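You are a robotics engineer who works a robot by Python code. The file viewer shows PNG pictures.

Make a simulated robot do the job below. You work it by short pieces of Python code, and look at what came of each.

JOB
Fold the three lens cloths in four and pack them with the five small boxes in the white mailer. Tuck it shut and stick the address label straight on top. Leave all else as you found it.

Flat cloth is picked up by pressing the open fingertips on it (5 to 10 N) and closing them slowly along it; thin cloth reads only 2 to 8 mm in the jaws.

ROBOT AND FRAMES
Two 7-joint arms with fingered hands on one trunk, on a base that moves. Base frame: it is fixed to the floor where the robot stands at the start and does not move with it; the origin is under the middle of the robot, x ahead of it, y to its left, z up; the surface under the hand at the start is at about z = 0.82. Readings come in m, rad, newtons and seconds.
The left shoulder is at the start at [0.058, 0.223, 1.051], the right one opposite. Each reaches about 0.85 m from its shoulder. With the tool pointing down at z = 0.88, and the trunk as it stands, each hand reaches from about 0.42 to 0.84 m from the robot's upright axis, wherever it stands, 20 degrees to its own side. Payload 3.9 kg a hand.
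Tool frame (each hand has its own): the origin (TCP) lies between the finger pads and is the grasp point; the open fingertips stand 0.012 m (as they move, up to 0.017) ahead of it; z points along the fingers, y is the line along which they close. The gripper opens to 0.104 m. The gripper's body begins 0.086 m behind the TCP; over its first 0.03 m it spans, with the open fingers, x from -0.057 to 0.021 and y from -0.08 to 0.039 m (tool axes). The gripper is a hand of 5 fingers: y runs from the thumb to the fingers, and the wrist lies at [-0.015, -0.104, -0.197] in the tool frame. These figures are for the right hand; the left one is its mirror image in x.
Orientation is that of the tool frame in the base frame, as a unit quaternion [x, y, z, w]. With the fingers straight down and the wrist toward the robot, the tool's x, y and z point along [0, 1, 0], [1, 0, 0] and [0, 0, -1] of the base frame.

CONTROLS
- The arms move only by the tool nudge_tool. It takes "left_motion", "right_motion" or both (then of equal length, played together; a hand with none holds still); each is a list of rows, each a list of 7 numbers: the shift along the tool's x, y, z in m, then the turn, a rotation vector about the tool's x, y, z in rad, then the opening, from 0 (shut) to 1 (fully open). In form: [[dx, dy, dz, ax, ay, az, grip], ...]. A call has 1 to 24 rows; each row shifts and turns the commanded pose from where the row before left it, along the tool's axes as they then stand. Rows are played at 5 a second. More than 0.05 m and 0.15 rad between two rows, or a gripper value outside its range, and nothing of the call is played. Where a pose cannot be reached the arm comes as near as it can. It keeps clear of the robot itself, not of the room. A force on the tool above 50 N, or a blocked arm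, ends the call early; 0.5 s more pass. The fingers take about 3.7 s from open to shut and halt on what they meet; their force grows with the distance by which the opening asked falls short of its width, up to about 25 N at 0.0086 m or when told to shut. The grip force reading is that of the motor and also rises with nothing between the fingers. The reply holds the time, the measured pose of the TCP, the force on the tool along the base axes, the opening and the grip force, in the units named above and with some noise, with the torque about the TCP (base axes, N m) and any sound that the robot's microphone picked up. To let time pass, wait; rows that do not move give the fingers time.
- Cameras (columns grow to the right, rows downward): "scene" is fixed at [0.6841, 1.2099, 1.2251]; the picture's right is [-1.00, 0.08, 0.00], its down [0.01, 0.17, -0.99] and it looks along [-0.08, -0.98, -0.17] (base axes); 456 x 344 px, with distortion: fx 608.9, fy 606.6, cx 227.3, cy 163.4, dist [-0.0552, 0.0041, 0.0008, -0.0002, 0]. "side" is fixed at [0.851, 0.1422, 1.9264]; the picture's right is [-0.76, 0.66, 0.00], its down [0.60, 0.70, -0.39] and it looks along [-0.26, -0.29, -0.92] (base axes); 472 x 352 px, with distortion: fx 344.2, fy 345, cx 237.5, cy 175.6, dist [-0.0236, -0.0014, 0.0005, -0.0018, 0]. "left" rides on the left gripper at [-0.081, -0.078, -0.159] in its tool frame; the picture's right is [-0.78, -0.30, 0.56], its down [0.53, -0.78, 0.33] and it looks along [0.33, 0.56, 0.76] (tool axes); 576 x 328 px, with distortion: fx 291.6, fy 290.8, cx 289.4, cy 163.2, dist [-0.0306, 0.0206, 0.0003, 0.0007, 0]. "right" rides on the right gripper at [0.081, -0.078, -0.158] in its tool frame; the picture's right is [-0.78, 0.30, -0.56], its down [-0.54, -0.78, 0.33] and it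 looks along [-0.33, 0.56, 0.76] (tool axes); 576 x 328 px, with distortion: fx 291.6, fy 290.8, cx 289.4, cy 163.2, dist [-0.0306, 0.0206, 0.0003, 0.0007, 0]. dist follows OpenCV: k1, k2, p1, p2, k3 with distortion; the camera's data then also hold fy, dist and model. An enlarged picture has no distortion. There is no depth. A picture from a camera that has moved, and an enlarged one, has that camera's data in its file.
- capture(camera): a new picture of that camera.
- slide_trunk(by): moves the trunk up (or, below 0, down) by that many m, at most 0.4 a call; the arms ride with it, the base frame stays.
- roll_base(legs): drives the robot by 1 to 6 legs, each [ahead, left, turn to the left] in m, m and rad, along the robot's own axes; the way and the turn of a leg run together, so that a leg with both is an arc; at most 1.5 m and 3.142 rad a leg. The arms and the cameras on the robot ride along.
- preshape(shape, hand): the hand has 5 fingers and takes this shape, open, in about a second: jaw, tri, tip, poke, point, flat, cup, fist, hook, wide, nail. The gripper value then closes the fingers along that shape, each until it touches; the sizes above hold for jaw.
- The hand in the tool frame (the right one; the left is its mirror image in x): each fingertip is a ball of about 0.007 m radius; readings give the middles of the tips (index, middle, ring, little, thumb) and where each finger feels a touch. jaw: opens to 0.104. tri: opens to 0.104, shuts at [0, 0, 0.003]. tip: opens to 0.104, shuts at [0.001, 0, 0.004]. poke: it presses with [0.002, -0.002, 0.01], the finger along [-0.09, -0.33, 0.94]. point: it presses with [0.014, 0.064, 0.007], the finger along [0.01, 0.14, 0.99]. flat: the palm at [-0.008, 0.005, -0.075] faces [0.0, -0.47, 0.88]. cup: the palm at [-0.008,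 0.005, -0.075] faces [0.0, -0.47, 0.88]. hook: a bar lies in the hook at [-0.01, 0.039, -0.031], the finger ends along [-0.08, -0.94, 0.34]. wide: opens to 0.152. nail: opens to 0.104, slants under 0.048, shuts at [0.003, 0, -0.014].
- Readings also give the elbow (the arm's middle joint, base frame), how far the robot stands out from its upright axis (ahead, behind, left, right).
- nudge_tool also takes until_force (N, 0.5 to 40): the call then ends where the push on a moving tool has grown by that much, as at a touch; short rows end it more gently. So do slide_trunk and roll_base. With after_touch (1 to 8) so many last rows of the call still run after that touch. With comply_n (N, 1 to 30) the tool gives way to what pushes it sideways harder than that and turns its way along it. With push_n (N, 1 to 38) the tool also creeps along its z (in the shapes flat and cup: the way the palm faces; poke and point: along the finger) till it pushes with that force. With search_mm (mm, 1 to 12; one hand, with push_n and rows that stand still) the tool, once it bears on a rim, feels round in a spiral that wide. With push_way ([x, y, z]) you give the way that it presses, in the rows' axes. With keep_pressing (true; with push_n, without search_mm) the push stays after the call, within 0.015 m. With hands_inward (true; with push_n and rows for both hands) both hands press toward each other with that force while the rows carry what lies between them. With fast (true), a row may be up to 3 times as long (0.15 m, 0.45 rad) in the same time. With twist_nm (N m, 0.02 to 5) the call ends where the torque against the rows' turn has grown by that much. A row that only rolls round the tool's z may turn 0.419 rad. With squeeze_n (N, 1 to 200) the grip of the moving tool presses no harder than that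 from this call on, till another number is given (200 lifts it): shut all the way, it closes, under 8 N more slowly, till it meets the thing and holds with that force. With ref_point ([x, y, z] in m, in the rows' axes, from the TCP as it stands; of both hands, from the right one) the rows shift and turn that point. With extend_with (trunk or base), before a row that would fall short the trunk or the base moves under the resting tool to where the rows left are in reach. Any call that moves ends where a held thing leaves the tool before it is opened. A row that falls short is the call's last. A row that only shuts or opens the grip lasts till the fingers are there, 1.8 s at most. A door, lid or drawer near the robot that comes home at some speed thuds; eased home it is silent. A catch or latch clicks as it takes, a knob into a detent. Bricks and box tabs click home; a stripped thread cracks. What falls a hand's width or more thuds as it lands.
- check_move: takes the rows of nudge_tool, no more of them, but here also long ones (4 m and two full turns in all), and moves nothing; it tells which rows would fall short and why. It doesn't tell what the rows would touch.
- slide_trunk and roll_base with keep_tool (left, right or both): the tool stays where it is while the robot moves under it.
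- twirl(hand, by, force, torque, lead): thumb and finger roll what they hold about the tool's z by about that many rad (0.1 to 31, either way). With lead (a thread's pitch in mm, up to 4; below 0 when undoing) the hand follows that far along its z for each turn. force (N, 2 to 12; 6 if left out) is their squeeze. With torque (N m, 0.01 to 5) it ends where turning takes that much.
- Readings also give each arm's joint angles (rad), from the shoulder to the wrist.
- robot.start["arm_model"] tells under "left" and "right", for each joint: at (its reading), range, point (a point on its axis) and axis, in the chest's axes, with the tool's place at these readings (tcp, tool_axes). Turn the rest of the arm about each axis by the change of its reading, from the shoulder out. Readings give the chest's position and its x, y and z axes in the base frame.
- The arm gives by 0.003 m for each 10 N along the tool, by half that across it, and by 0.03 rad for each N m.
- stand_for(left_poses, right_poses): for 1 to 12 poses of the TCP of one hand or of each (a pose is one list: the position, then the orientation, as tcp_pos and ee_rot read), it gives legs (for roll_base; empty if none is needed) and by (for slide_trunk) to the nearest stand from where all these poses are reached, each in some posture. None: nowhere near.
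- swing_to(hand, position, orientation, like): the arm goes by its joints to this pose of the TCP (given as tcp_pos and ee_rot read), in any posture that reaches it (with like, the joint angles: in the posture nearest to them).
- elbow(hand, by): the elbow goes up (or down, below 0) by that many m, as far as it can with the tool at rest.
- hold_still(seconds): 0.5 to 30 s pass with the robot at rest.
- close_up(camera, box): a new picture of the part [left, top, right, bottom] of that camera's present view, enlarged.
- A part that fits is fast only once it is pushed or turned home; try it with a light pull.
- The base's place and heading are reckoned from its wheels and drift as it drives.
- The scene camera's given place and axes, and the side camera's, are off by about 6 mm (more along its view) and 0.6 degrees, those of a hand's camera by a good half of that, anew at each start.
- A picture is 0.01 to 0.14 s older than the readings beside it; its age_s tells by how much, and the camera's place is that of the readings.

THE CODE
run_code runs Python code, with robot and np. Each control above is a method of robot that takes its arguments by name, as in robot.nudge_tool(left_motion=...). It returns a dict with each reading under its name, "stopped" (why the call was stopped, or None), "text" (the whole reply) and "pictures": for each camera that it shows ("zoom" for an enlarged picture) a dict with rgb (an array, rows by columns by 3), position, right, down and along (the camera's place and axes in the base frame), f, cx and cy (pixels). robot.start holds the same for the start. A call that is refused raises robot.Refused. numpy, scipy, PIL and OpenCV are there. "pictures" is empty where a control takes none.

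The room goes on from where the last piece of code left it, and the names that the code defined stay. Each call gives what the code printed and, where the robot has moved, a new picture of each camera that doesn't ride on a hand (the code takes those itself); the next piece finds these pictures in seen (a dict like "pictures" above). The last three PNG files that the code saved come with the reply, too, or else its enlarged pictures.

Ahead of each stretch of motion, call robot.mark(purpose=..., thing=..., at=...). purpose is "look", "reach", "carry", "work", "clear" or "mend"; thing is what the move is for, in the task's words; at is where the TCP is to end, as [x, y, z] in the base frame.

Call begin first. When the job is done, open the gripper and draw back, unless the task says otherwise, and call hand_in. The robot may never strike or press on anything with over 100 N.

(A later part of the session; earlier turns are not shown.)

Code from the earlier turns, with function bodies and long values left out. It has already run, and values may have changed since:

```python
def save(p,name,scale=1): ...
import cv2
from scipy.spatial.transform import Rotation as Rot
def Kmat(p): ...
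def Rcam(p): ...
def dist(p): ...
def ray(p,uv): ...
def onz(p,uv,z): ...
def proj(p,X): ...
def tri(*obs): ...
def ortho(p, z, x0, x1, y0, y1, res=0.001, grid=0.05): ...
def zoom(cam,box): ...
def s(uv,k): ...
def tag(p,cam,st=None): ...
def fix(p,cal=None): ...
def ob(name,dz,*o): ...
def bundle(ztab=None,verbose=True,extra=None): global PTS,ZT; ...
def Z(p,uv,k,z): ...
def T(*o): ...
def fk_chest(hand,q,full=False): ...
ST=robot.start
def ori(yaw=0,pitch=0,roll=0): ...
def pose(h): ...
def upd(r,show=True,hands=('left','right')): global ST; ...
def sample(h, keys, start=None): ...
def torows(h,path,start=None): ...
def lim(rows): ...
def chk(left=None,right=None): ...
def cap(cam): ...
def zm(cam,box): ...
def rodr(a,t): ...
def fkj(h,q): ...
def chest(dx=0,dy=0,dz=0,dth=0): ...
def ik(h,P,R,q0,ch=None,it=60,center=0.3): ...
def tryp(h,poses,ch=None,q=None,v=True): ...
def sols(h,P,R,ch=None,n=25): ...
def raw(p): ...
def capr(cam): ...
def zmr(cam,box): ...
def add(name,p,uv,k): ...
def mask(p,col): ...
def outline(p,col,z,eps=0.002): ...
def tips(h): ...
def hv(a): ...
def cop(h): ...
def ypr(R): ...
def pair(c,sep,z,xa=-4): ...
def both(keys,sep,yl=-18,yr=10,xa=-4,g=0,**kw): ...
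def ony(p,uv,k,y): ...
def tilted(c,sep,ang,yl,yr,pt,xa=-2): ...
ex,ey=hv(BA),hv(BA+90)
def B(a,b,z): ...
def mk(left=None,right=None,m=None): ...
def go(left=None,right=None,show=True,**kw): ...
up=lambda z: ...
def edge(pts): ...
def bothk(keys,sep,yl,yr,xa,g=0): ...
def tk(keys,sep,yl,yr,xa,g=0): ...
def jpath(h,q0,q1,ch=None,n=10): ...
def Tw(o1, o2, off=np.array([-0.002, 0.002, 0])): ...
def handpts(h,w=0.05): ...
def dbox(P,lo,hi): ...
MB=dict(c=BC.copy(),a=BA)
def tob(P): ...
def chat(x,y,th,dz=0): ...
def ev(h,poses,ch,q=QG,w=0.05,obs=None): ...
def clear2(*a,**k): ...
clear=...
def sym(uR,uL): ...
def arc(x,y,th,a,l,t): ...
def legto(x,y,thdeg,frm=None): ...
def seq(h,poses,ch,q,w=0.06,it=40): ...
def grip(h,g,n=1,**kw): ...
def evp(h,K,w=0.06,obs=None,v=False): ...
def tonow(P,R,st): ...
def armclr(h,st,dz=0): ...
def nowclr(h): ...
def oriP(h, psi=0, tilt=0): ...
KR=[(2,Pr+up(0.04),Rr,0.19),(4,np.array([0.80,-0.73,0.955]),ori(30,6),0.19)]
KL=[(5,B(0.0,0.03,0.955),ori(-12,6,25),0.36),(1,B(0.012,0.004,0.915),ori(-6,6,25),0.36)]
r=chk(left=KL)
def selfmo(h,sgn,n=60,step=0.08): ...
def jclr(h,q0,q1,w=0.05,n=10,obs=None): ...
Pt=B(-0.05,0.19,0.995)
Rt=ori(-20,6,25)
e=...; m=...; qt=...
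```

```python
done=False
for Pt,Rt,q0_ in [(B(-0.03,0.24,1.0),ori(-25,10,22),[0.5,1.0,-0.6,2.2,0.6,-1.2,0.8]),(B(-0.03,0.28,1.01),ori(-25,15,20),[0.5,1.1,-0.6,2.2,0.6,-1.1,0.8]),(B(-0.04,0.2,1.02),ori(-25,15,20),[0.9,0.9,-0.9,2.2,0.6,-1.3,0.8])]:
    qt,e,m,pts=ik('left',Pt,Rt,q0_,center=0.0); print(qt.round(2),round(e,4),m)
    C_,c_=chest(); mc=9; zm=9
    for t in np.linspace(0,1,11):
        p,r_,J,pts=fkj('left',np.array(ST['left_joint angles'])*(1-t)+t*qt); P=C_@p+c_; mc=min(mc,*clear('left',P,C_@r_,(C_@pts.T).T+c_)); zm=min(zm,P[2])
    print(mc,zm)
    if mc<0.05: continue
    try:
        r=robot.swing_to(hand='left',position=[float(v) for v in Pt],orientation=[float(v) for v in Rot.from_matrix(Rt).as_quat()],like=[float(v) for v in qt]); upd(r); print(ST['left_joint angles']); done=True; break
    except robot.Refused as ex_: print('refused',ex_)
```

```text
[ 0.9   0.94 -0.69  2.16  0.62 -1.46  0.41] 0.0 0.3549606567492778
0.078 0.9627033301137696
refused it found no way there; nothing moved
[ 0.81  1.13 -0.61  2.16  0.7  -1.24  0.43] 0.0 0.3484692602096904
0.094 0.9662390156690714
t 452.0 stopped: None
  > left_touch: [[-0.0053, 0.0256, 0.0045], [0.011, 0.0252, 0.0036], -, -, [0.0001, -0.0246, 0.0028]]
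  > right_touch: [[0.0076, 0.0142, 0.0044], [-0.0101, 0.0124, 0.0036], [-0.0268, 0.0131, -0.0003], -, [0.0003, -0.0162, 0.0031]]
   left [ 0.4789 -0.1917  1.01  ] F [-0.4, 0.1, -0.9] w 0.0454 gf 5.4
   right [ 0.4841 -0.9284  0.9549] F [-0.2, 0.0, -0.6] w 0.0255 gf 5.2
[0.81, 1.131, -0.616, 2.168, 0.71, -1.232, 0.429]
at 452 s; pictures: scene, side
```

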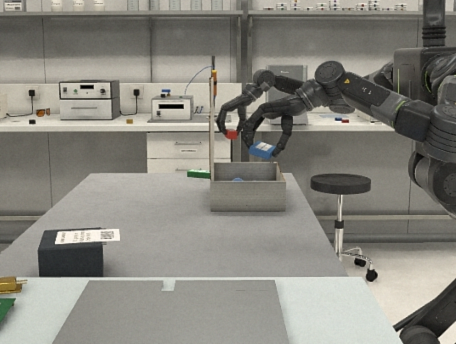

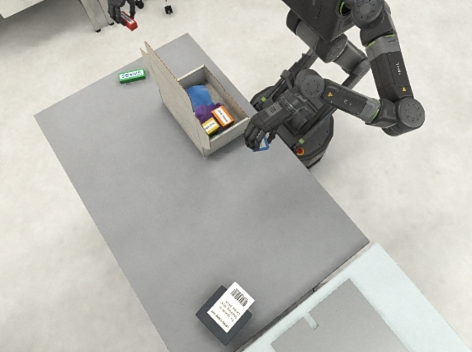

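```python
KL=[(5,B(-0.005,0.03,0.96),ori(-12,8,25),0.36),(1,B(0.008,0.004,0.92),ori(-6,6,25),0.36)]
KR=[(6,B(-0.04,-0.32,0.96),ori(5,6),0.19)]
o=evp('left',KL,0.047); o2=evp('right',KR,0.03); r=chk(left=KL,right=KR)
if 'every row is in reach' in r['text'] and ST['left_grip_width']>0.04:
    go(left=KL,right=KR); print(ST['left_joint angles'],ST['right_joint angles'])
    pl=capr('left'); save(pl,'l.png',2); pr=capr('right'); save(pr,'r.png',2)
```

```text
rows 10 err 0.000 marg 0.21 clr [0.032 0.05  0.15 ]
rows 6 err 0.000 marg 0.48 clr [0.132 0.168 0.264]
  rows left 6 max step 0.065 turn 0.110
  rows right 6 max step 0.026 turn 0.002
every row is in reach
left fingertips at the last pose, as now bent (base frame): [[0.525, -0.476, 0.916], [0.526, -0.461, 0.923], [0.521, -0.446, 0.934], [0.522, -0.439, 0.951], [0.465, -0.465, 0.913]]
right fingertips at the last pose, as now bent (base frame): [[0.439, -0.781, 0.958], [0.44, -0.798, 0.958], [0.441, -0.815, 0.961], [0.438, -0.83, 0.974], [0.398, -0.789, 0.955]]
t 454.5 stopped: None
  > left_touch: [[-0.0057, 0.0254, 0.0035], [0.0108, 0.0246, 0.0042], -, -, [-0.0002, -0.0252, 0.0031]]
  > right_touch: [[0.0072, 0.0139, 0.0037], [-0.0112, 0.0124, 0.0029], [-0.0278, 0.0136, 0.0001], -, [0.0, -0.0165, 0.0034]]
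  > left joints allow a turn about the tool's z of: [2.443, -0.349]
  > right joints allow a turn about the tool's z of: [2.269, -3.491]
   left [ 0.4953 -0.4703  0.9191] F [-0.5, 0.2, -0.5] w 0.0458 gf 4.4
   right [ 0.42   -0.7899  0.9597] F [-0.6, -0.3, -0.8] w 0.0265 gf 5.4
[1.072, 0.094, -1.124, 1.562, 0.091, -1.876, 0.799] [0.799, 1.087, -0.639, 2.035, 0.93, -1.234, 0.574]
at 455 s; pictures: scene, side, l.png, r.png
```

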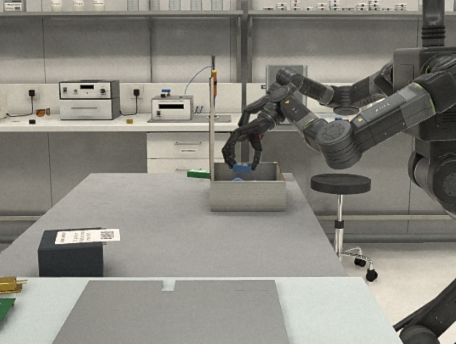

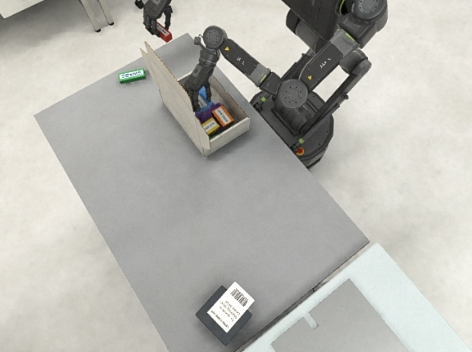

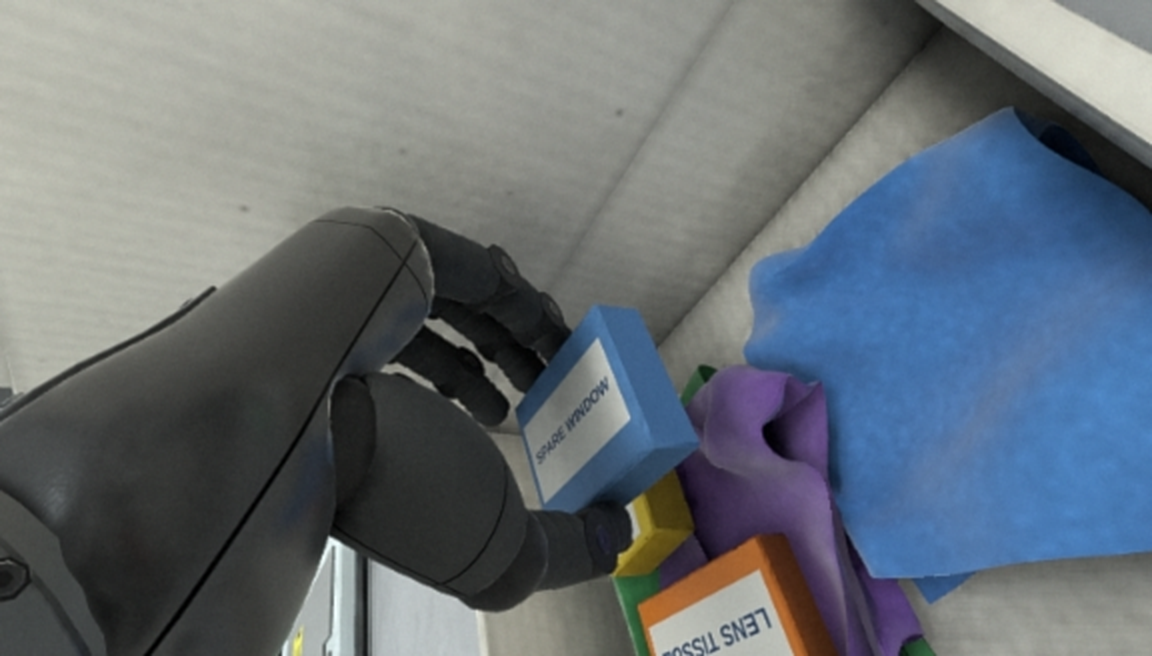

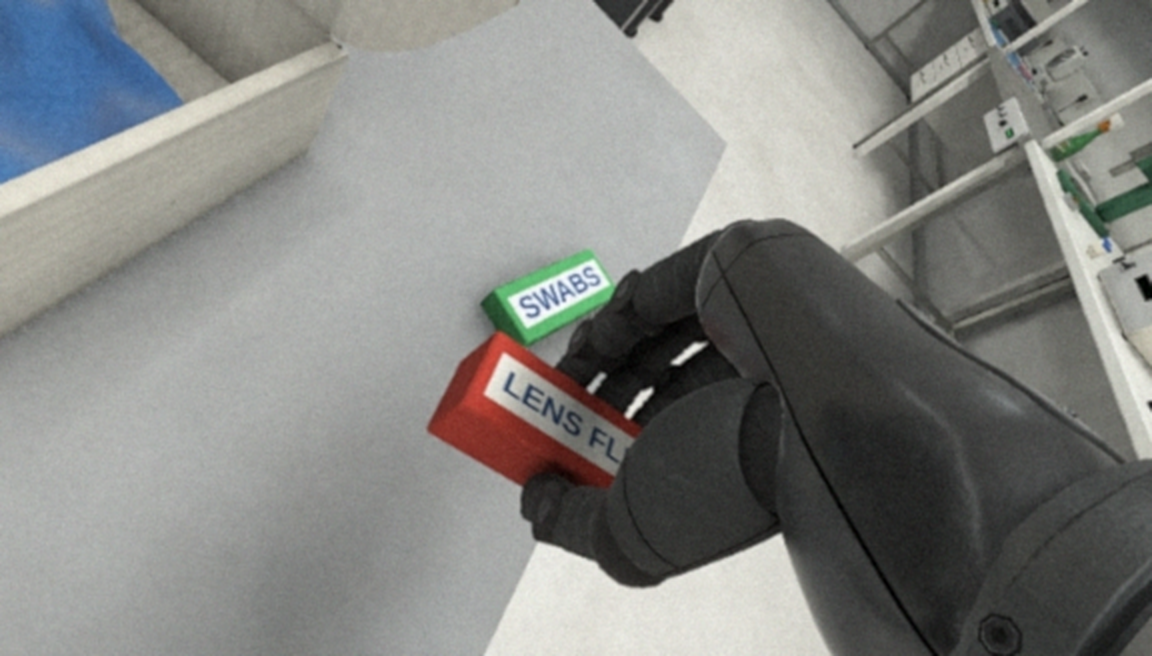

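```python
print('BR bottom',tob(Z(pr,(305,153),2,0.82)).round(4),'BR top',tob(Z(pr,(346,56),2,0.901)).round(4),'right wall bottom',tob(Z(pr,(0,335),2,0.82)).round(4),'top outer',tob(Z(pr,(0,218),2,0.901)).round(4),'top inner',tob(Z(pr,(0,185),2,0.901)).round(4))
print('L: floor corner',tob(Z(pl,(940,28),2,0.823)).round(4),'floor/back',tob(Z(pl,(662,340),2,0.823)).round(4),'rim',tob(Z(pl,(935,0),2,0.901)).round(4),tob(Z(pl,(1152,140),2,0.901)).round(4))
print('orange',tob(np.array([Z(pl,uv,2,0.853) for uv in [(757,537),(639,608)]])).round(3),'yellow',tob(np.array([Z(pl,uv,2,0.858) for uv in [(655,533),(615,574)]])).round(3))
print('green',np.array([Z(pr,uv,2,0.841) for uv in [(493,290),(590,251),(530,330)]]).round(4))
```

```text
BR bottom [[ 0.0906 -0.1479  0.82  ]] BR top [[ 0.0874 -0.15    0.901 ]] right wall bottom [[-0.0785 -0.1441  0.82  ]] top outer [[-0.0716 -0.1469  0.901 ]] top inner [[-0.0636 -0.1381  0.901 ]]
L: floor corner [[ 0.0947 -0.1357  0.823 ]] floor/back [[0.0974 0.0449 0.823 ]] rim [[ 0.0297 -0.1386  0.901 ]] [[-0.026  -0.1387  0.901 ]]
orange [[-0.027  0.011  0.853]
 [-0.025  0.09   0.853]] yellow [[-0.005  0.058  0.858]
 [-0.009  0.094  0.858]]
green [[ 0.551  -0.7614  0.841 ]
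 [ 0.6373 -0.8065  0.841 ]
 [ 0.5436 -0.7938  0.841 ]]
at 455 s; pictures: none, as the robot has not moved
```

```python
BC=np.array([0.483,-0.4757,0]); MB['c']=BC.copy()
R=ori(-5,5,25); g=0.36
K=[(1,B(0.021,0.002,0.875),R,g),(4,B(0.022,0.001,0.850),R,g)]; evp('left',K,0.06)
go(left=K[:1],show=False)
r=go(left=K[1:],until_force=1.2)
robot.mark(purpose='clear',thing='blue small box',at=list(B(0.0,0.02,0.95)))
grip('left',0.57,1)
p,_=pose('left')
go(left=[(1,p+up(0.022),R,0.57),(2,B(0.005,0.02,0.95),ori(-10,8,22),0.57)])
pl=capr('left'); save(pl,'l.png',2)
```

```text
rows 5 err 0.000 marg 0.23 clr [0.013 0.011 0.075]
t 457.0 stopped: stopped in row 4 (left hand): the force on the tool changed by as much as was asked; the commanded pose now lies on the row's line, as far along as the tool got
  > left_touch: [[-0.0064, 0.025, 0.0037], [0.011, 0.0246, 0.004], -, -, [0.0, -0.0254, 0.0029]]
  > right_touch: [[0.0059, 0.0145, 0.0042], [-0.0119, 0.0138, 0.0026], [-0.0284, 0.0135, -0.0006], -, [-0.0006, -0.0159, 0.0045]]
  > left joints allow a turn about the tool's z of: [2.094, -0.873]
  > stopped in row 4 (left hand): the force on the tool changed by as much as was asked; the commanded pose now lies on the row's line, as far along as the tool got
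   left [ 0.5044 -0.4758  0.8531] F [-0.3, -0.1, -0.6] w 0.0461 gf 5.3
   off target left [-0.0006  0.0007  0.0031] 0.004
t 458.2 stopped: None
  > right_touch: [[0.0064, 0.0144, 0.0046], [-0.0114, 0.0136, 0.0032], [-0.0278, 0.0143, -0.0007], -, [-0.0002, -0.0163, 0.0041]]
  > left joints allow a turn about the tool's z of: [2.094, -0.873]
   left [ 0.5045 -0.4757  0.8534] F [-0.3, -0.1, -0.3] w 0.058 gf 0.2
t 459.3 stopped: None
  > right_touch: [[0.0052, 0.0143, 0.0046], [-0.011, 0.0133, 0.0031], [-0.0269, 0.0138, -0.0003], -, [0.0005, -0.0157, 0.0038]]
  > left joints allow a turn about the tool's z of: [2.793, -0.349]
   left [ 0.4895 -0.4562  0.9499] F [-0.4, -0.1, -0.2] w 0.0587 gf 0.1
at 459 s; pictures: scene, side, l.png
```

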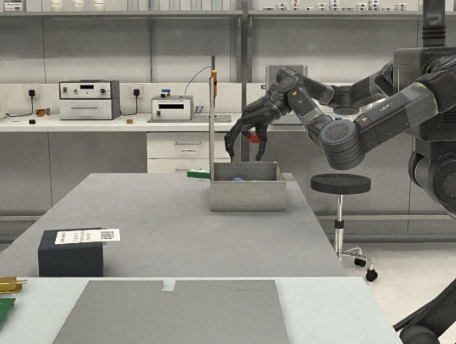

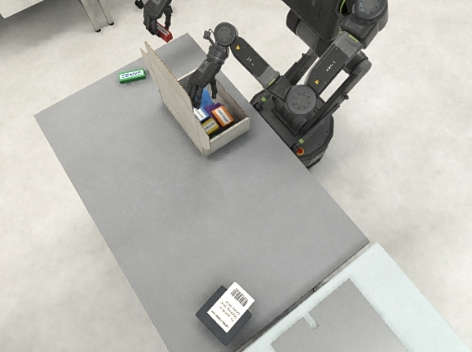

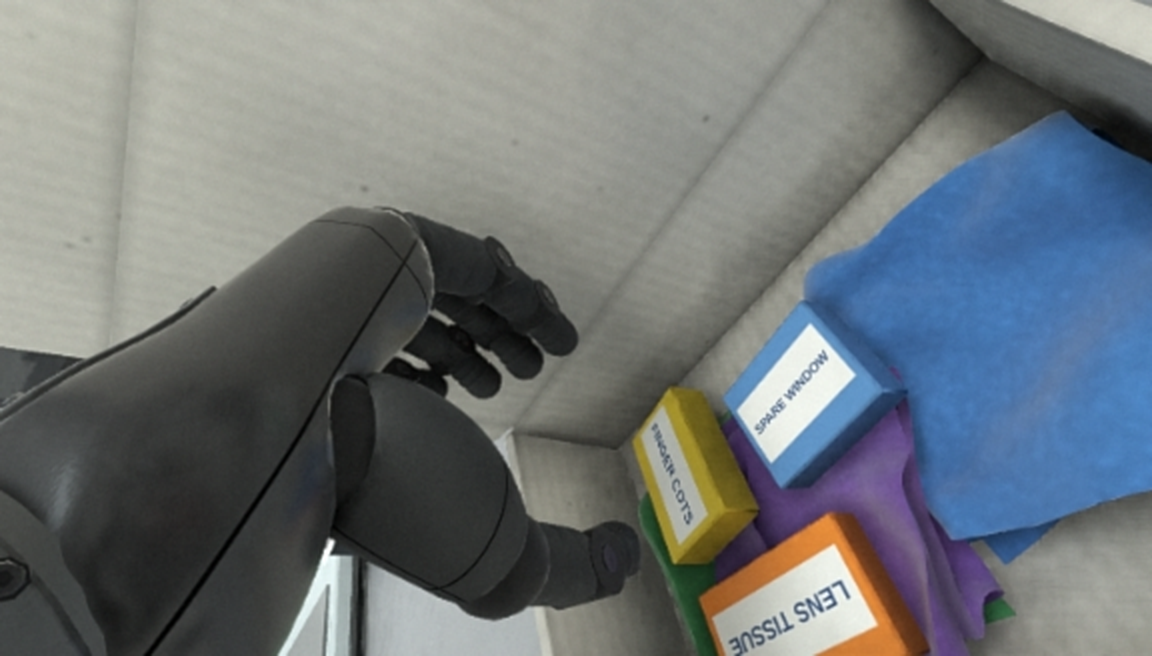

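```python
print('blue',tob(np.array([Z(pl,uv,2,0.855) for uv in [(803,300),(886,392),(784,488),(723,400)]])).round(3))
robot.mark(purpose='carry',thing='red small box',at=list(B(0.022,-0.076,0.85)))
KL=[(3,B(-0.02,0.15,0.975),ori(-12,8,0),0.6),(5,B(-0.02,0.29,1.0),ori(-10,8,-40),0.7)]
R=ori(-4.7,6)
KR=[(2,B(-0.04,-0.27,0.96),ori(2,6),0.19),(4,B(0.005,-0.09,0.95),R,0.19),(2,B(0.02,-0.076,0.905),R,0.19)]
o=evp('left',KL,0.06); o2=evp('right',KR,0.03); r=chk(left=KL,right=KR)
if 'every row is in reach' in r['text']:
    go(left=KL,right=KR); print(ST['left_joint angles'],ST['right_joint angles'])
    pr=capr('right'); save(pr,'r.png',2)
```

```text
blue [[ 0.05  -0.028  0.855]
 [-0.003 -0.032  0.855]
 [-0.008  0.024  0.855]
 [ 0.043  0.031  0.855]]
rows 10 err 0.000 marg 0.20 clr [0.041 0.051 0.14 ]
rows 11 err 0.000 marg 0.40 clr [0.026 0.017 0.133]
  rows left 8 max step 0.050 turn 0.139
  rows right 8 max step 0.058 turn 0.029
every row is in reach
left fingertips at the last pose, as now bent (base frame): [[0.521, -0.198, 1.005], [0.525, -0.186, 0.995], [0.529, -0.17, 0.987], [0.534, -0.153, 0.987], [0.45, -0.18, 0.992]]
right fingertips at the last pose, as now bent (base frame): [[0.517, -0.548, 0.904], [0.516, -0.565, 0.905], [0.513, -0.582, 0.908], [0.508, -0.596, 0.919], [0.475, -0.551, 0.9]]
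t 462.7 stopped: None
  > right_touch: [[0.007, 0.0139, 0.0038], [-0.012, 0.0135, 0.0031], [-0.0279, 0.0125, 0.0], -, [-0.0003, -0.0161, 0.0041]]
  > left joints allow a turn about the tool's z of: [1.745, -2.967]
  > right joints allow a turn about the tool's z of: [2.443, -2.793]
   left [ 0.4869 -0.1849  0.9991] F [-0.6, 0.2, -0.3] w 0.0721 gf 0.0
   right [ 0.497  -0.5525  0.9058] F [-0.4, 0.0, -0.6] w 0.0253 gf 5.0
[0.476, 0.897, -0.009, 1.693, 1.508, -1.204, 0.265] [0.991, 0.34, -1.007, 1.737, 0.344, -1.548, 0.998]
at 463 s; pictures: scene, side, r.png
```

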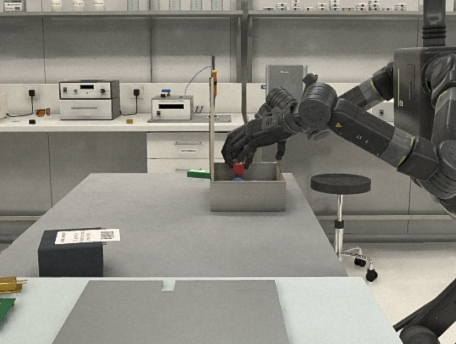

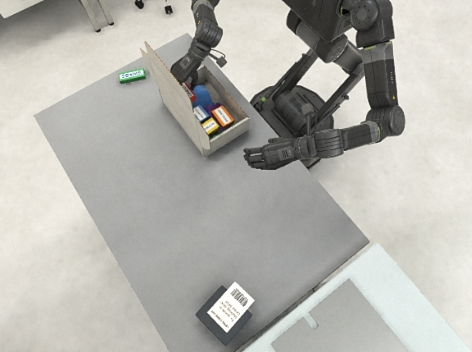

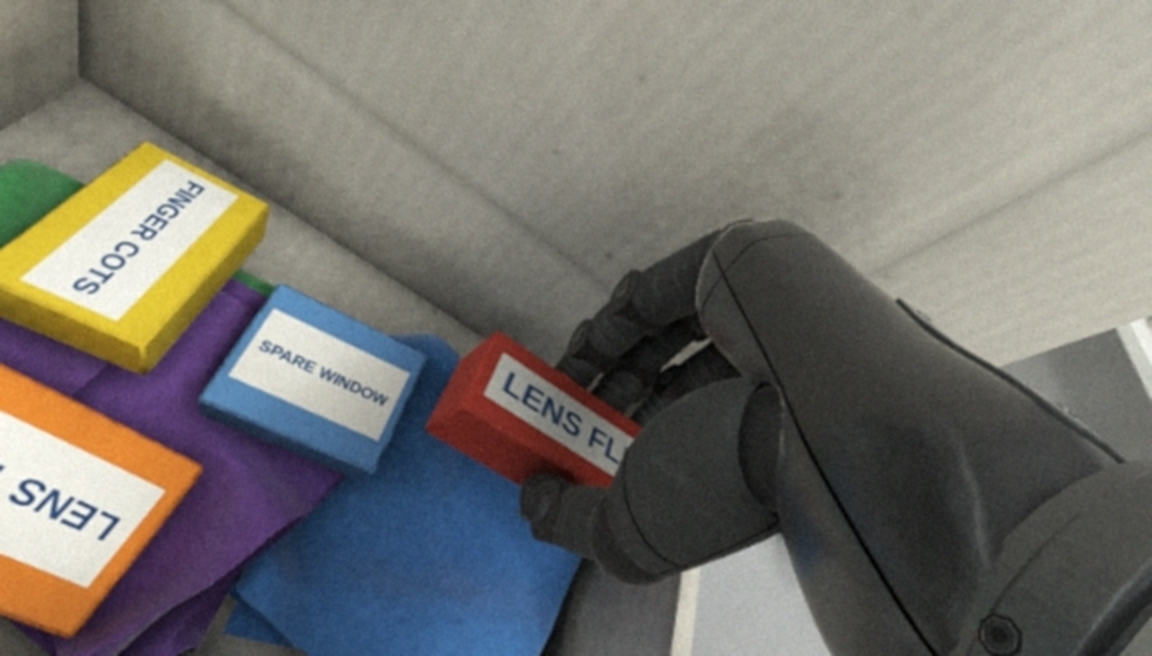

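```python
re_=tob(np.array([Z(pr,uv,2,0.9135) for uv in [(497,332),(456,399)]])); bl_=tob(np.array([Z(pr,uv,2,0.852) for uv in [(427,355),(378,462)]])); print(re_.round(4),bl_.round(4))
gap=bl_[:,1].min()-re_[:,1].max(); print(gap)
b_=-0.076+min(0,gap-0.004); b_=max(b_,-0.081); print(b_)
K=[(1,B(0.022,b_,0.868),R,0.19),(4,B(0.022,b_,0.848),R,0.19)]; evp('right',K,0.04)
go(right=K[:1],show=False)
r=go(right=K[1:],until_force=1.2)
pr=capr('right'); save(pr,'r.png',2)
```

```text
[[ 0.0333 -0.0345  0.9135]
 [ 0.0057 -0.0314  0.9135]] [[ 0.051  -0.0297  0.852 ]
 [ 0.0031 -0.0316  0.852 ]]
-0.0002588409360691421
-0.08025884093606914
rows 5 err 0.000 marg 0.55 clr [0.02  0.003 0.081]
t 464.9 stopped: stopped in row 4 (right hand): the force on the tool changed by as much as was asked; the commanded pose now lies on the row's line, as far along as the tool got
  > right_touch: [[0.0073, 0.0142, 0.0037], [-0.0123, 0.0139, 0.0027], [-0.028, 0.0141, 0.0003], [-0.0563, 0.0271, -0.044], [0.0001, -0.0161, 0.0038]]
  > right joints allow a turn about the tool's z of: [1.047, -2.618]
  > stopped in row 4 (right hand): the force on the tool changed by as much as was asked; the commanded pose now lies on the row's line, as far along as the tool got
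   right [ 0.4978 -0.5569  0.8518] F [0.0, 0.6, -0.8] w 0.0255 gf 5.3
   off target right [-0.0005  0.0006  0.0038] 0.003
at 465 s; pictures: scene, side, r.png
```

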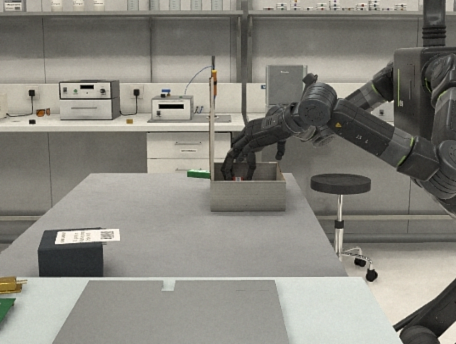

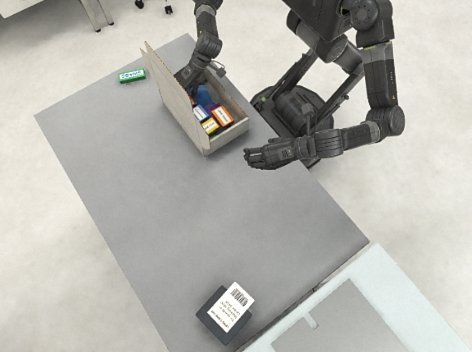

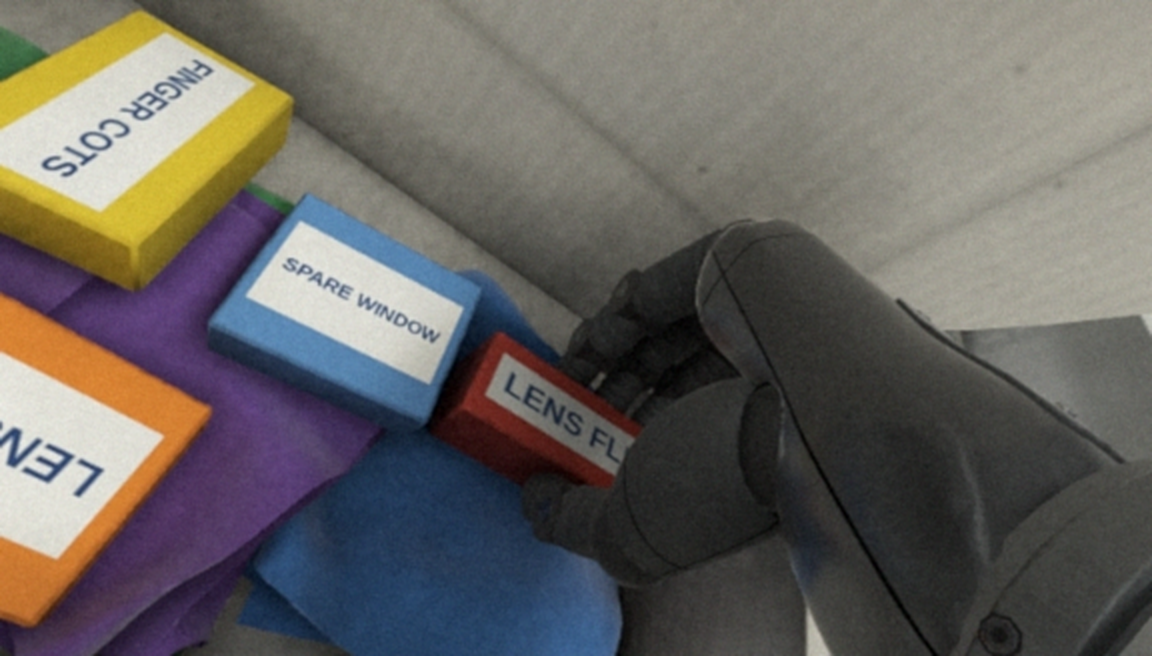

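```python
robot.mark(purpose='clear',thing='red small box',at=list(B(0.0,-0.08,0.95)))
grip('right',0.39,1)
p,_=pose('right')
go(right=[(1,p+up(0.02)+0.003*ey,R,0.39),(2,B(0.005,-0.08,0.95),R,0.42)],show=False)
pr=capr('right'); save(pr,'r0.png',2)
robot.mark(purpose='reach',thing='green small box',at=[0.587,-0.80,0.837])
Pg=np.array([0.5865,-0.800,0.837]); Rg=ori(63.9,0,-15)
KR=[(4,B(-0.02,-0.25,0.955),ori(25,3,-6),0.55),(2,B(0.03,-0.32,0.935),ori(45,0,-11),0.62),(2,Pg+np.array([-0.008,-0.004,0.055]),Rg,0.65)]
o2=evp('right',KR,0.065); r=chk(right=KR)
if 'every row is in reach' in r['text'] and o2[:,2:].min()>0.02:
    go(right=KR); print(ST['right_joint angles'])
    pr=capr('right'); save(pr,'r.png',2); save(ortho(fix(pr),0.841,0.48,0.7,-0.9,-0.7,0.0004),'o.png')
```

```text
t 466.2 stopped: None
  > right joints allow a turn about the tool's z of: [1.047, -2.618]
   right [ 0.4979 -0.5572  0.8521] F [-0.1, 0.1, -0.3] w 0.0386 gf 0.0
rows 11 err 0.000 marg 0.41 clr [0.041 0.036 0.163]
  rows right 8 max step 0.059 turn 0.181
every row is in reach
right fingertips at the last pose, as now bent (base frame): [[0.586, -0.775, 0.885], [0.601, -0.782, 0.889], [0.615, -0.789, 0.897], [0.625, -0.792, 0.913], [0.565, -0.83, 0.887]]
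t 470.1 stopped: None
  > right joints allow a turn about the tool's z of: [3.316, -0.349]
   right [ 0.5771 -0.8039  0.8912] F [-0.8, 0.0, 0.1] w 0.0699 gf 0.0
[1.154, 0.599, -0.789, 0.909, 1.447, -1.204, -1.229]
at 470 s; pictures: scene, side, r0.png, r.png, o.png
```

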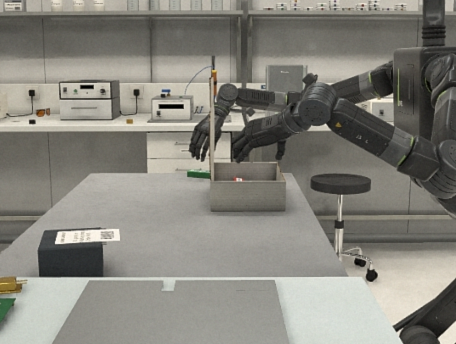

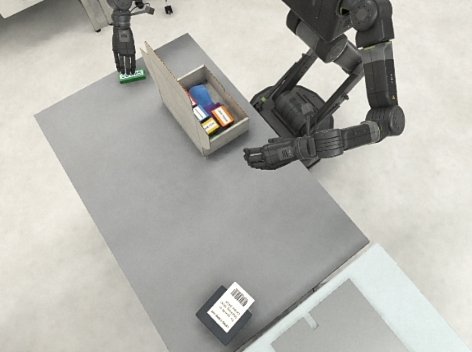

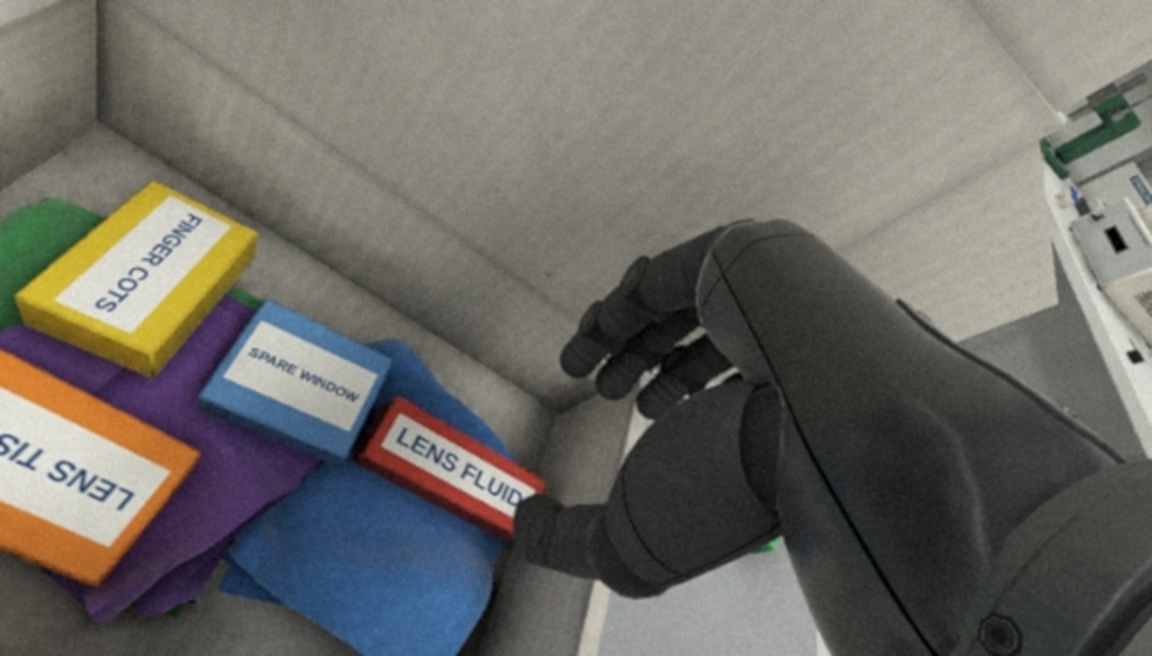

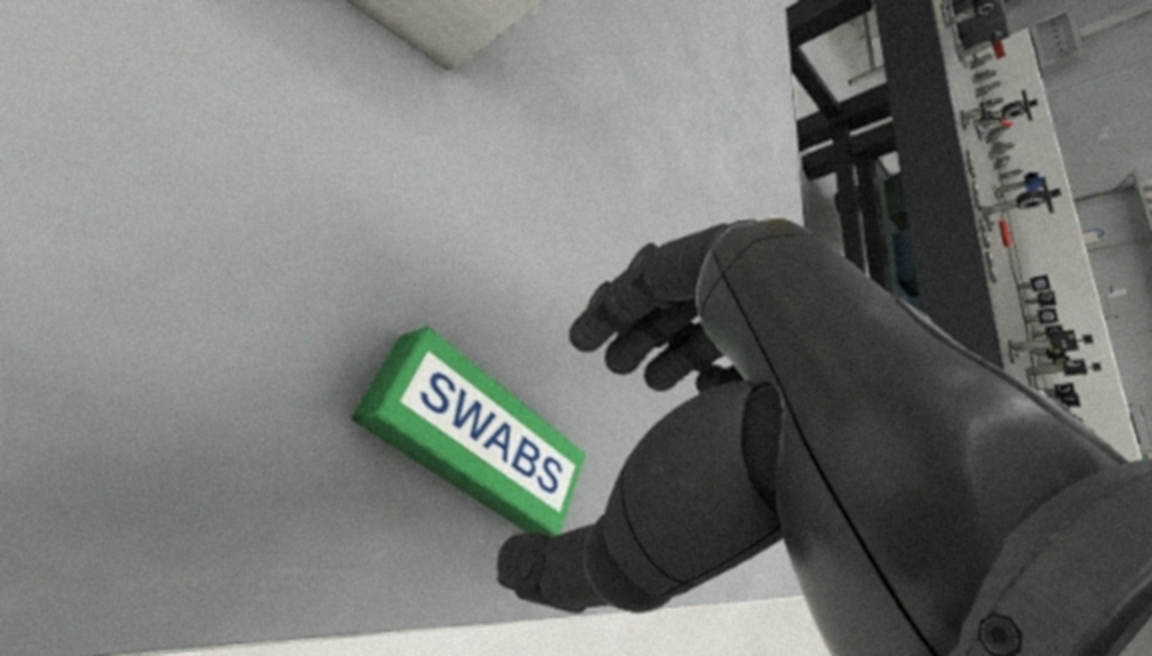

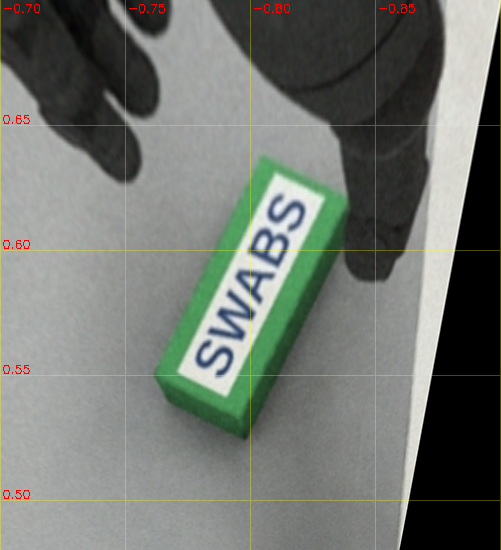

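```python
print('BR bottom',tob(Z(pr,(450,69),2,0.82)).round(4))
Pg=np.array([0.5858,-0.8003,0.8375]); Rg=ori(63.6,0,-14)
go(right=[(1,Pg+up(0.025),Rg,0.62),(2,Pg,Rg,0.56)],show=False)
grip('right',0.28,2); print(tips('right'))
if 0.03<ST['right_grip_width']<0.042:
    g=0.28; R=ori(-4.7,-2,-14)
    robot.mark(purpose='carry',thing='green small box',at=list(B(-0.034,-0.058,0.848)))
    KR=[(1,Pg+up(0.03),Rg,g),(3,B(0.02,-0.31,0.94),ori(45,0,-14),g),(2,B(-0.025,-0.24,0.955),ori(28,0,-14),g),(4,B(-0.03,-0.065,0.945),R,g),(1,B(-0.033,-0.058,0.905),R,g)]
    o2=evp('right',KR,0.04); r=chk(right=KR)
    if 'every row is in reach' in r['text'] and o2[:,2:].min()>0.01:
        go(right=KR); print(ST['right_joint angles'])
pr=capr('right'); save(pr,'r.png',2)
```

```text
BR bottom [[ 0.095  -0.1424  0.82  ]]
t 472.5 stopped: None
  > right_touch: [[0.0061, 0.0203, 0.0042], [-0.0105, 0.0187, 0.004], [-0.027, 0.0196, 0.0038], -, [0.0002, -0.02, 0.0029]]
  > right joints allow a turn about the tool's z of: [2.967, -0.175]
   right [ 0.5867 -0.8001  0.8371] F [-0.5, -0.1, -0.2] w 0.0378 gf 4.6
[[ 0.5941 -0.7747  0.8317]
 [ 0.6085 -0.7814  0.8359]
 [ 0.6223 -0.7915  0.8432]
 [ 0.6308 -0.7966  0.8593]
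 [ 0.5752 -0.8235  0.834 ]]
rows 16 err 0.000 marg 0.25 clr [0.053 0.024 0.157]
  rows right 11 max step 0.054 turn 0.148
every row is in reach
right fingertips at the last pose, as now bent (base frame): [[0.472, -0.527, 0.9], [0.471, -0.544, 0.904], [0.467, -0.559, 0.912], [0.466, -0.57, 0.927], [0.42, -0.528, 0.904]]
t 476.1 stopped: None
  > right_touch: [[0.0062, 0.0201, 0.0043], [-0.0117, 0.018, 0.0029], [-0.0258, 0.019, 0.0034], -, [0.0004, -0.0191, 0.0027]]
  > right joints allow a turn about the tool's z of: [1.92, -2.793]
   right [ 0.4458 -0.5304  0.9064] F [-0.1, -0.3, -0.4] w 0.0378 gf 5.3
[1.122, 0.225, -1.182, 1.716, 0.436, -1.857, 1.033]
at 476 s; pictures: scene, side, r.png
```

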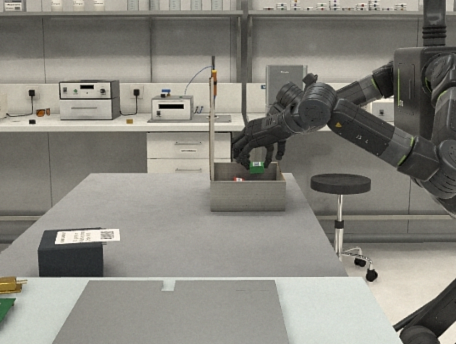

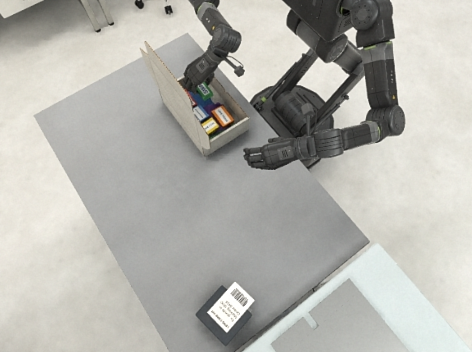

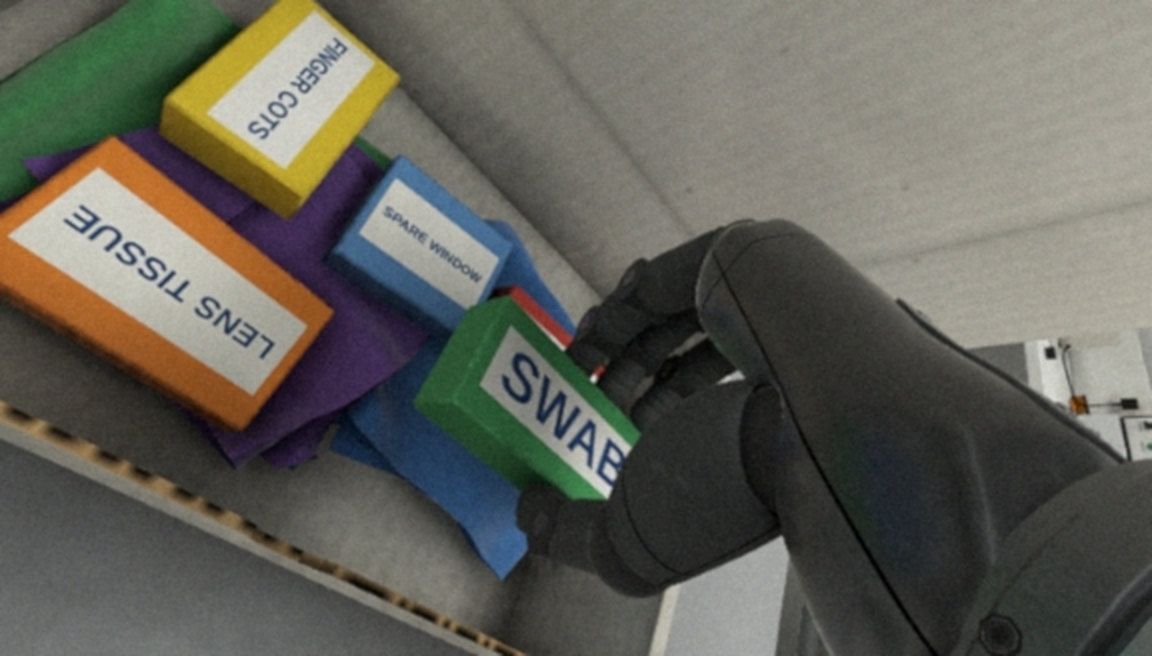

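```python
K=[(1,B(-0.035,-0.058,0.866),R,g),(4,B(-0.035,-0.058,0.845),R,g)]; evp('right',K,0.048)
go(right=K[:1],show=False)
r=go(right=K[1:],until_force=1.2)
robot.mark(purpose='clear',thing='green small box',at=list(B(-0.03,-0.07,0.95)))
grip('right',0.46,1)
p,_=pose('right')
go(right=[(1,p+up(0.025),R,0.46),(2,B(-0.03,-0.07,0.955),ori(-4.7,3,-8),0.48)])
pr=capr('right'); save(pr,'r.png',2)
pz=zmr('side',[130,20,290,160]); save(pz,'z.png',2)
```

```text
rows 5 err 0.000 marg 0.25 clr [0.068 0.004 0.104]
t 478.2 stopped: stopped in row 4 (right hand): the force on the tool changed by as much as was asked; the commanded pose now lies on the row's line, as far along as the tool got
  > right_touch: [[0.0057, 0.0202, 0.0037], [-0.0094, 0.0249, 0.0032], [-0.0256, 0.0187, 0.0039], -, [-0.0006, -0.0205, 0.0034]]
  > right joints allow a turn about the tool's z of: [1.92, -2.793]
  > stopped in row 4 (right hand): the force on the tool changed by as much as was asked; the commanded pose now lies on the row's line, as far along as the tool got
   right [ 0.4435 -0.5306  0.8536] F [-0.4, 0.2, 0.3] w 0.0378 gf 5.4
   off target right [0.0001 0.     0.0086] 0.006
t 479.5 stopped: None
  > right_touch: [-, [-0.0098, 0.0431, 0.0023], -, -, -]
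  > right joints allow a turn about the tool's z of: [1.92, -2.793]
   right [ 0.4432 -0.5304  0.8538] F [-0.5, 0.1, 0.0] w 0.0452 gf 0.1
t 480.6 stopped: None
  > right joints allow a turn about the tool's z of: [2.094, -3.665]
   right [ 0.4482 -0.5426  0.9552] F [-0.2, -0.3, -0.4] w 0.0489 gf 0.2
at 481 s; pictures: scene, side, r.png, z.png
```

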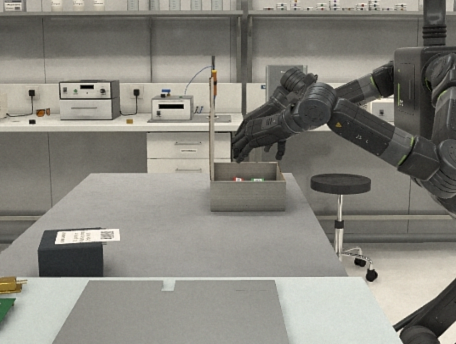

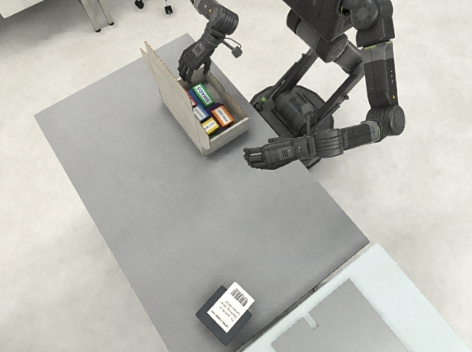

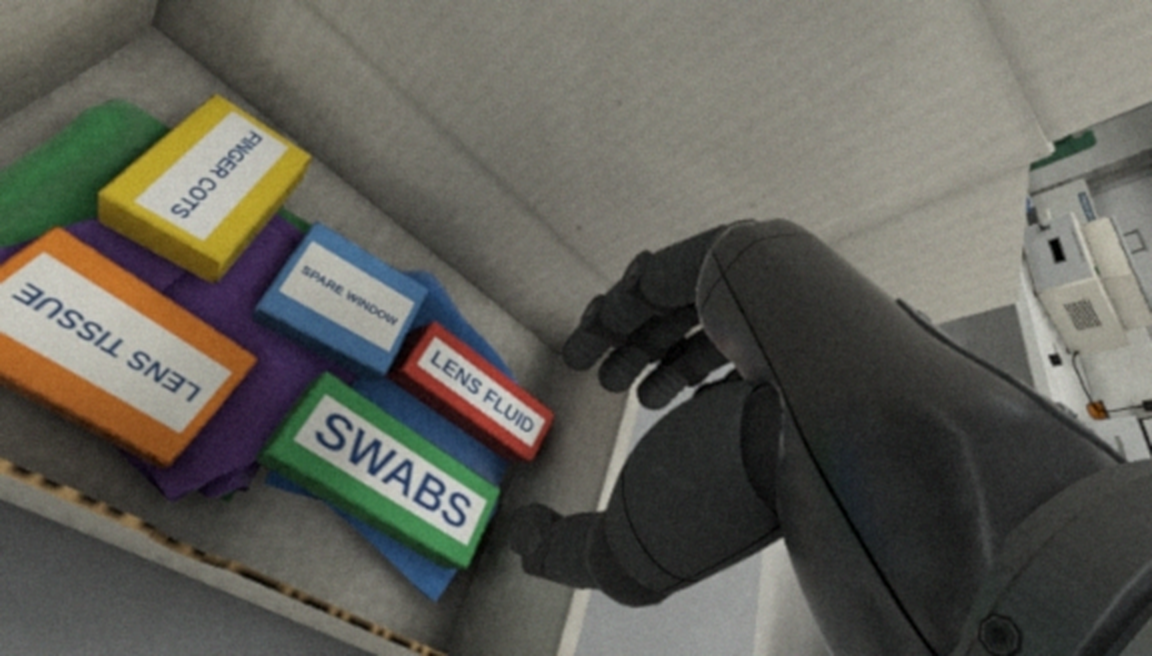

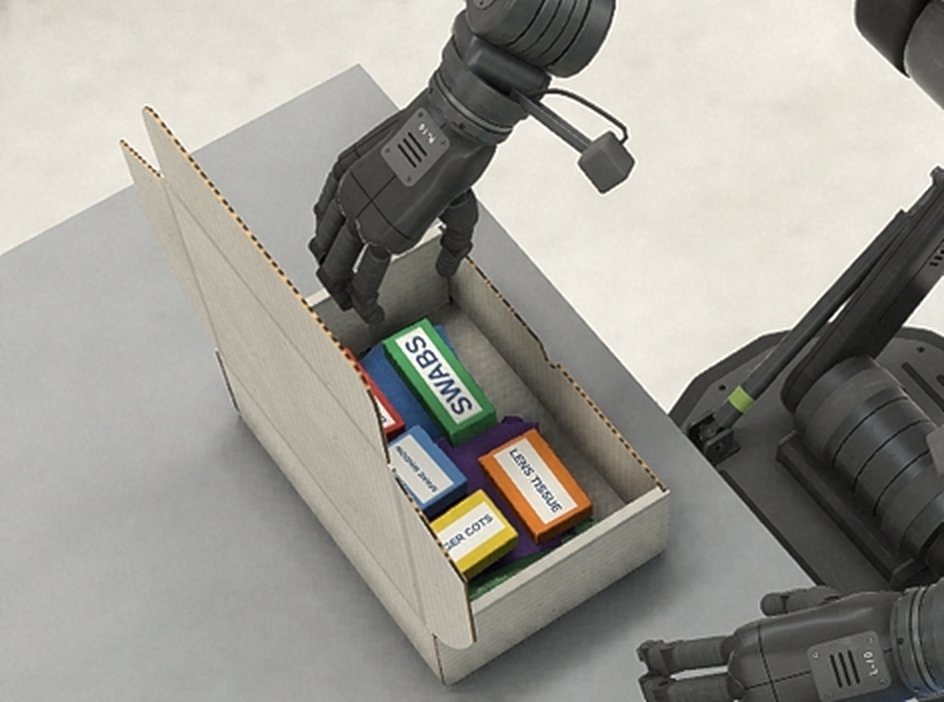

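```python
def oplane(p,O,U,V,u0,u1,v0,v1,res=0.0005,grid=0.02):
    us=np.arange(u0,u1,res); vs=np.arange(v1,v0,-res); Uu,Vv=np.meshgrid(us,vs)
    P=(O+Uu[...,None]*U+Vv[...,None]*V).reshape(-1,3)
    Xc=(P-np.array(p['position']))@Rcam(p).T
    x=Xc[:,0]/Xc[:,2];y=Xc[:,1]/Xc[:,2];k=dist(p);r2=x*x+y*y;rad=1+k[0]*r2+k[1]*r2*r2
    u=p['f']*x*rad+p['cx'];v=p.get('fy',p['f'])*y*rad+p['cy'];u[(Xc[:,2]<=0)|(r2>2.5)]=-99
    im=cv2.remap(p['rgb'],u.reshape(Uu.shape).astype('f4'),v.reshape(Uu.shape).astype('f4'),cv2.INTER_CUBIC); ov=im.copy()
    for g_ in np.arange(np.ceil(u0/grid)*grid,u1,grid):
        c_=int(round((g_-u0)/res)); cv2.line(ov,(c_,0),(c_,im.shape[0]),(255,255,0),1)
    for g_ in np.arange(np.ceil(v0/grid)*grid,v1,grid):
        r_=int(round((v1-g_)/res)); cv2.line(ov,(0,r_),(im.shape[1],r_),(255,255,0),1)
    im=cv2.addWeighted(ov,0.25,im,0.75,0)
    for g_ in np.arange(np.ceil(u0/grid)*grid,u1,grid): cv2.putText(im,'%.2f'%g_,(int(round((g_-u0)/res))+1,11),0,0.35,(255,0,0),1)
    for g_ in np.arange(np.ceil(v0/grid)*grid,v1,grid): cv2.putText(im,'%.2f'%g_,(2,int(round((v1-g_)/res))-2),0,0.35,(255,0,0),1)
    return im
UP=np.array([0,0,1.0])
pl=capr('left'); save(pl,'l.png',2)
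a1=oplane(fix(pr),B(0.094,0,0),-ey,UP,-0.22,0.22,0.81,1.18)
a2=oplane(fix(pl),B(0.094,0,0),-ey,UP,-0.22,0.22,0.81,1.18)
a3=oplane(fix(pz),B(0.097,0,0)+np.array([0.006,0.002,0]),-ey,UP,-0.22,0.22,0.81,1.18)
save(np.hstack([a1,a2]),'a.png'); save(a3,'b.png')
```

```text
at 481 s; pictures: l.png, a.png, b.png
```

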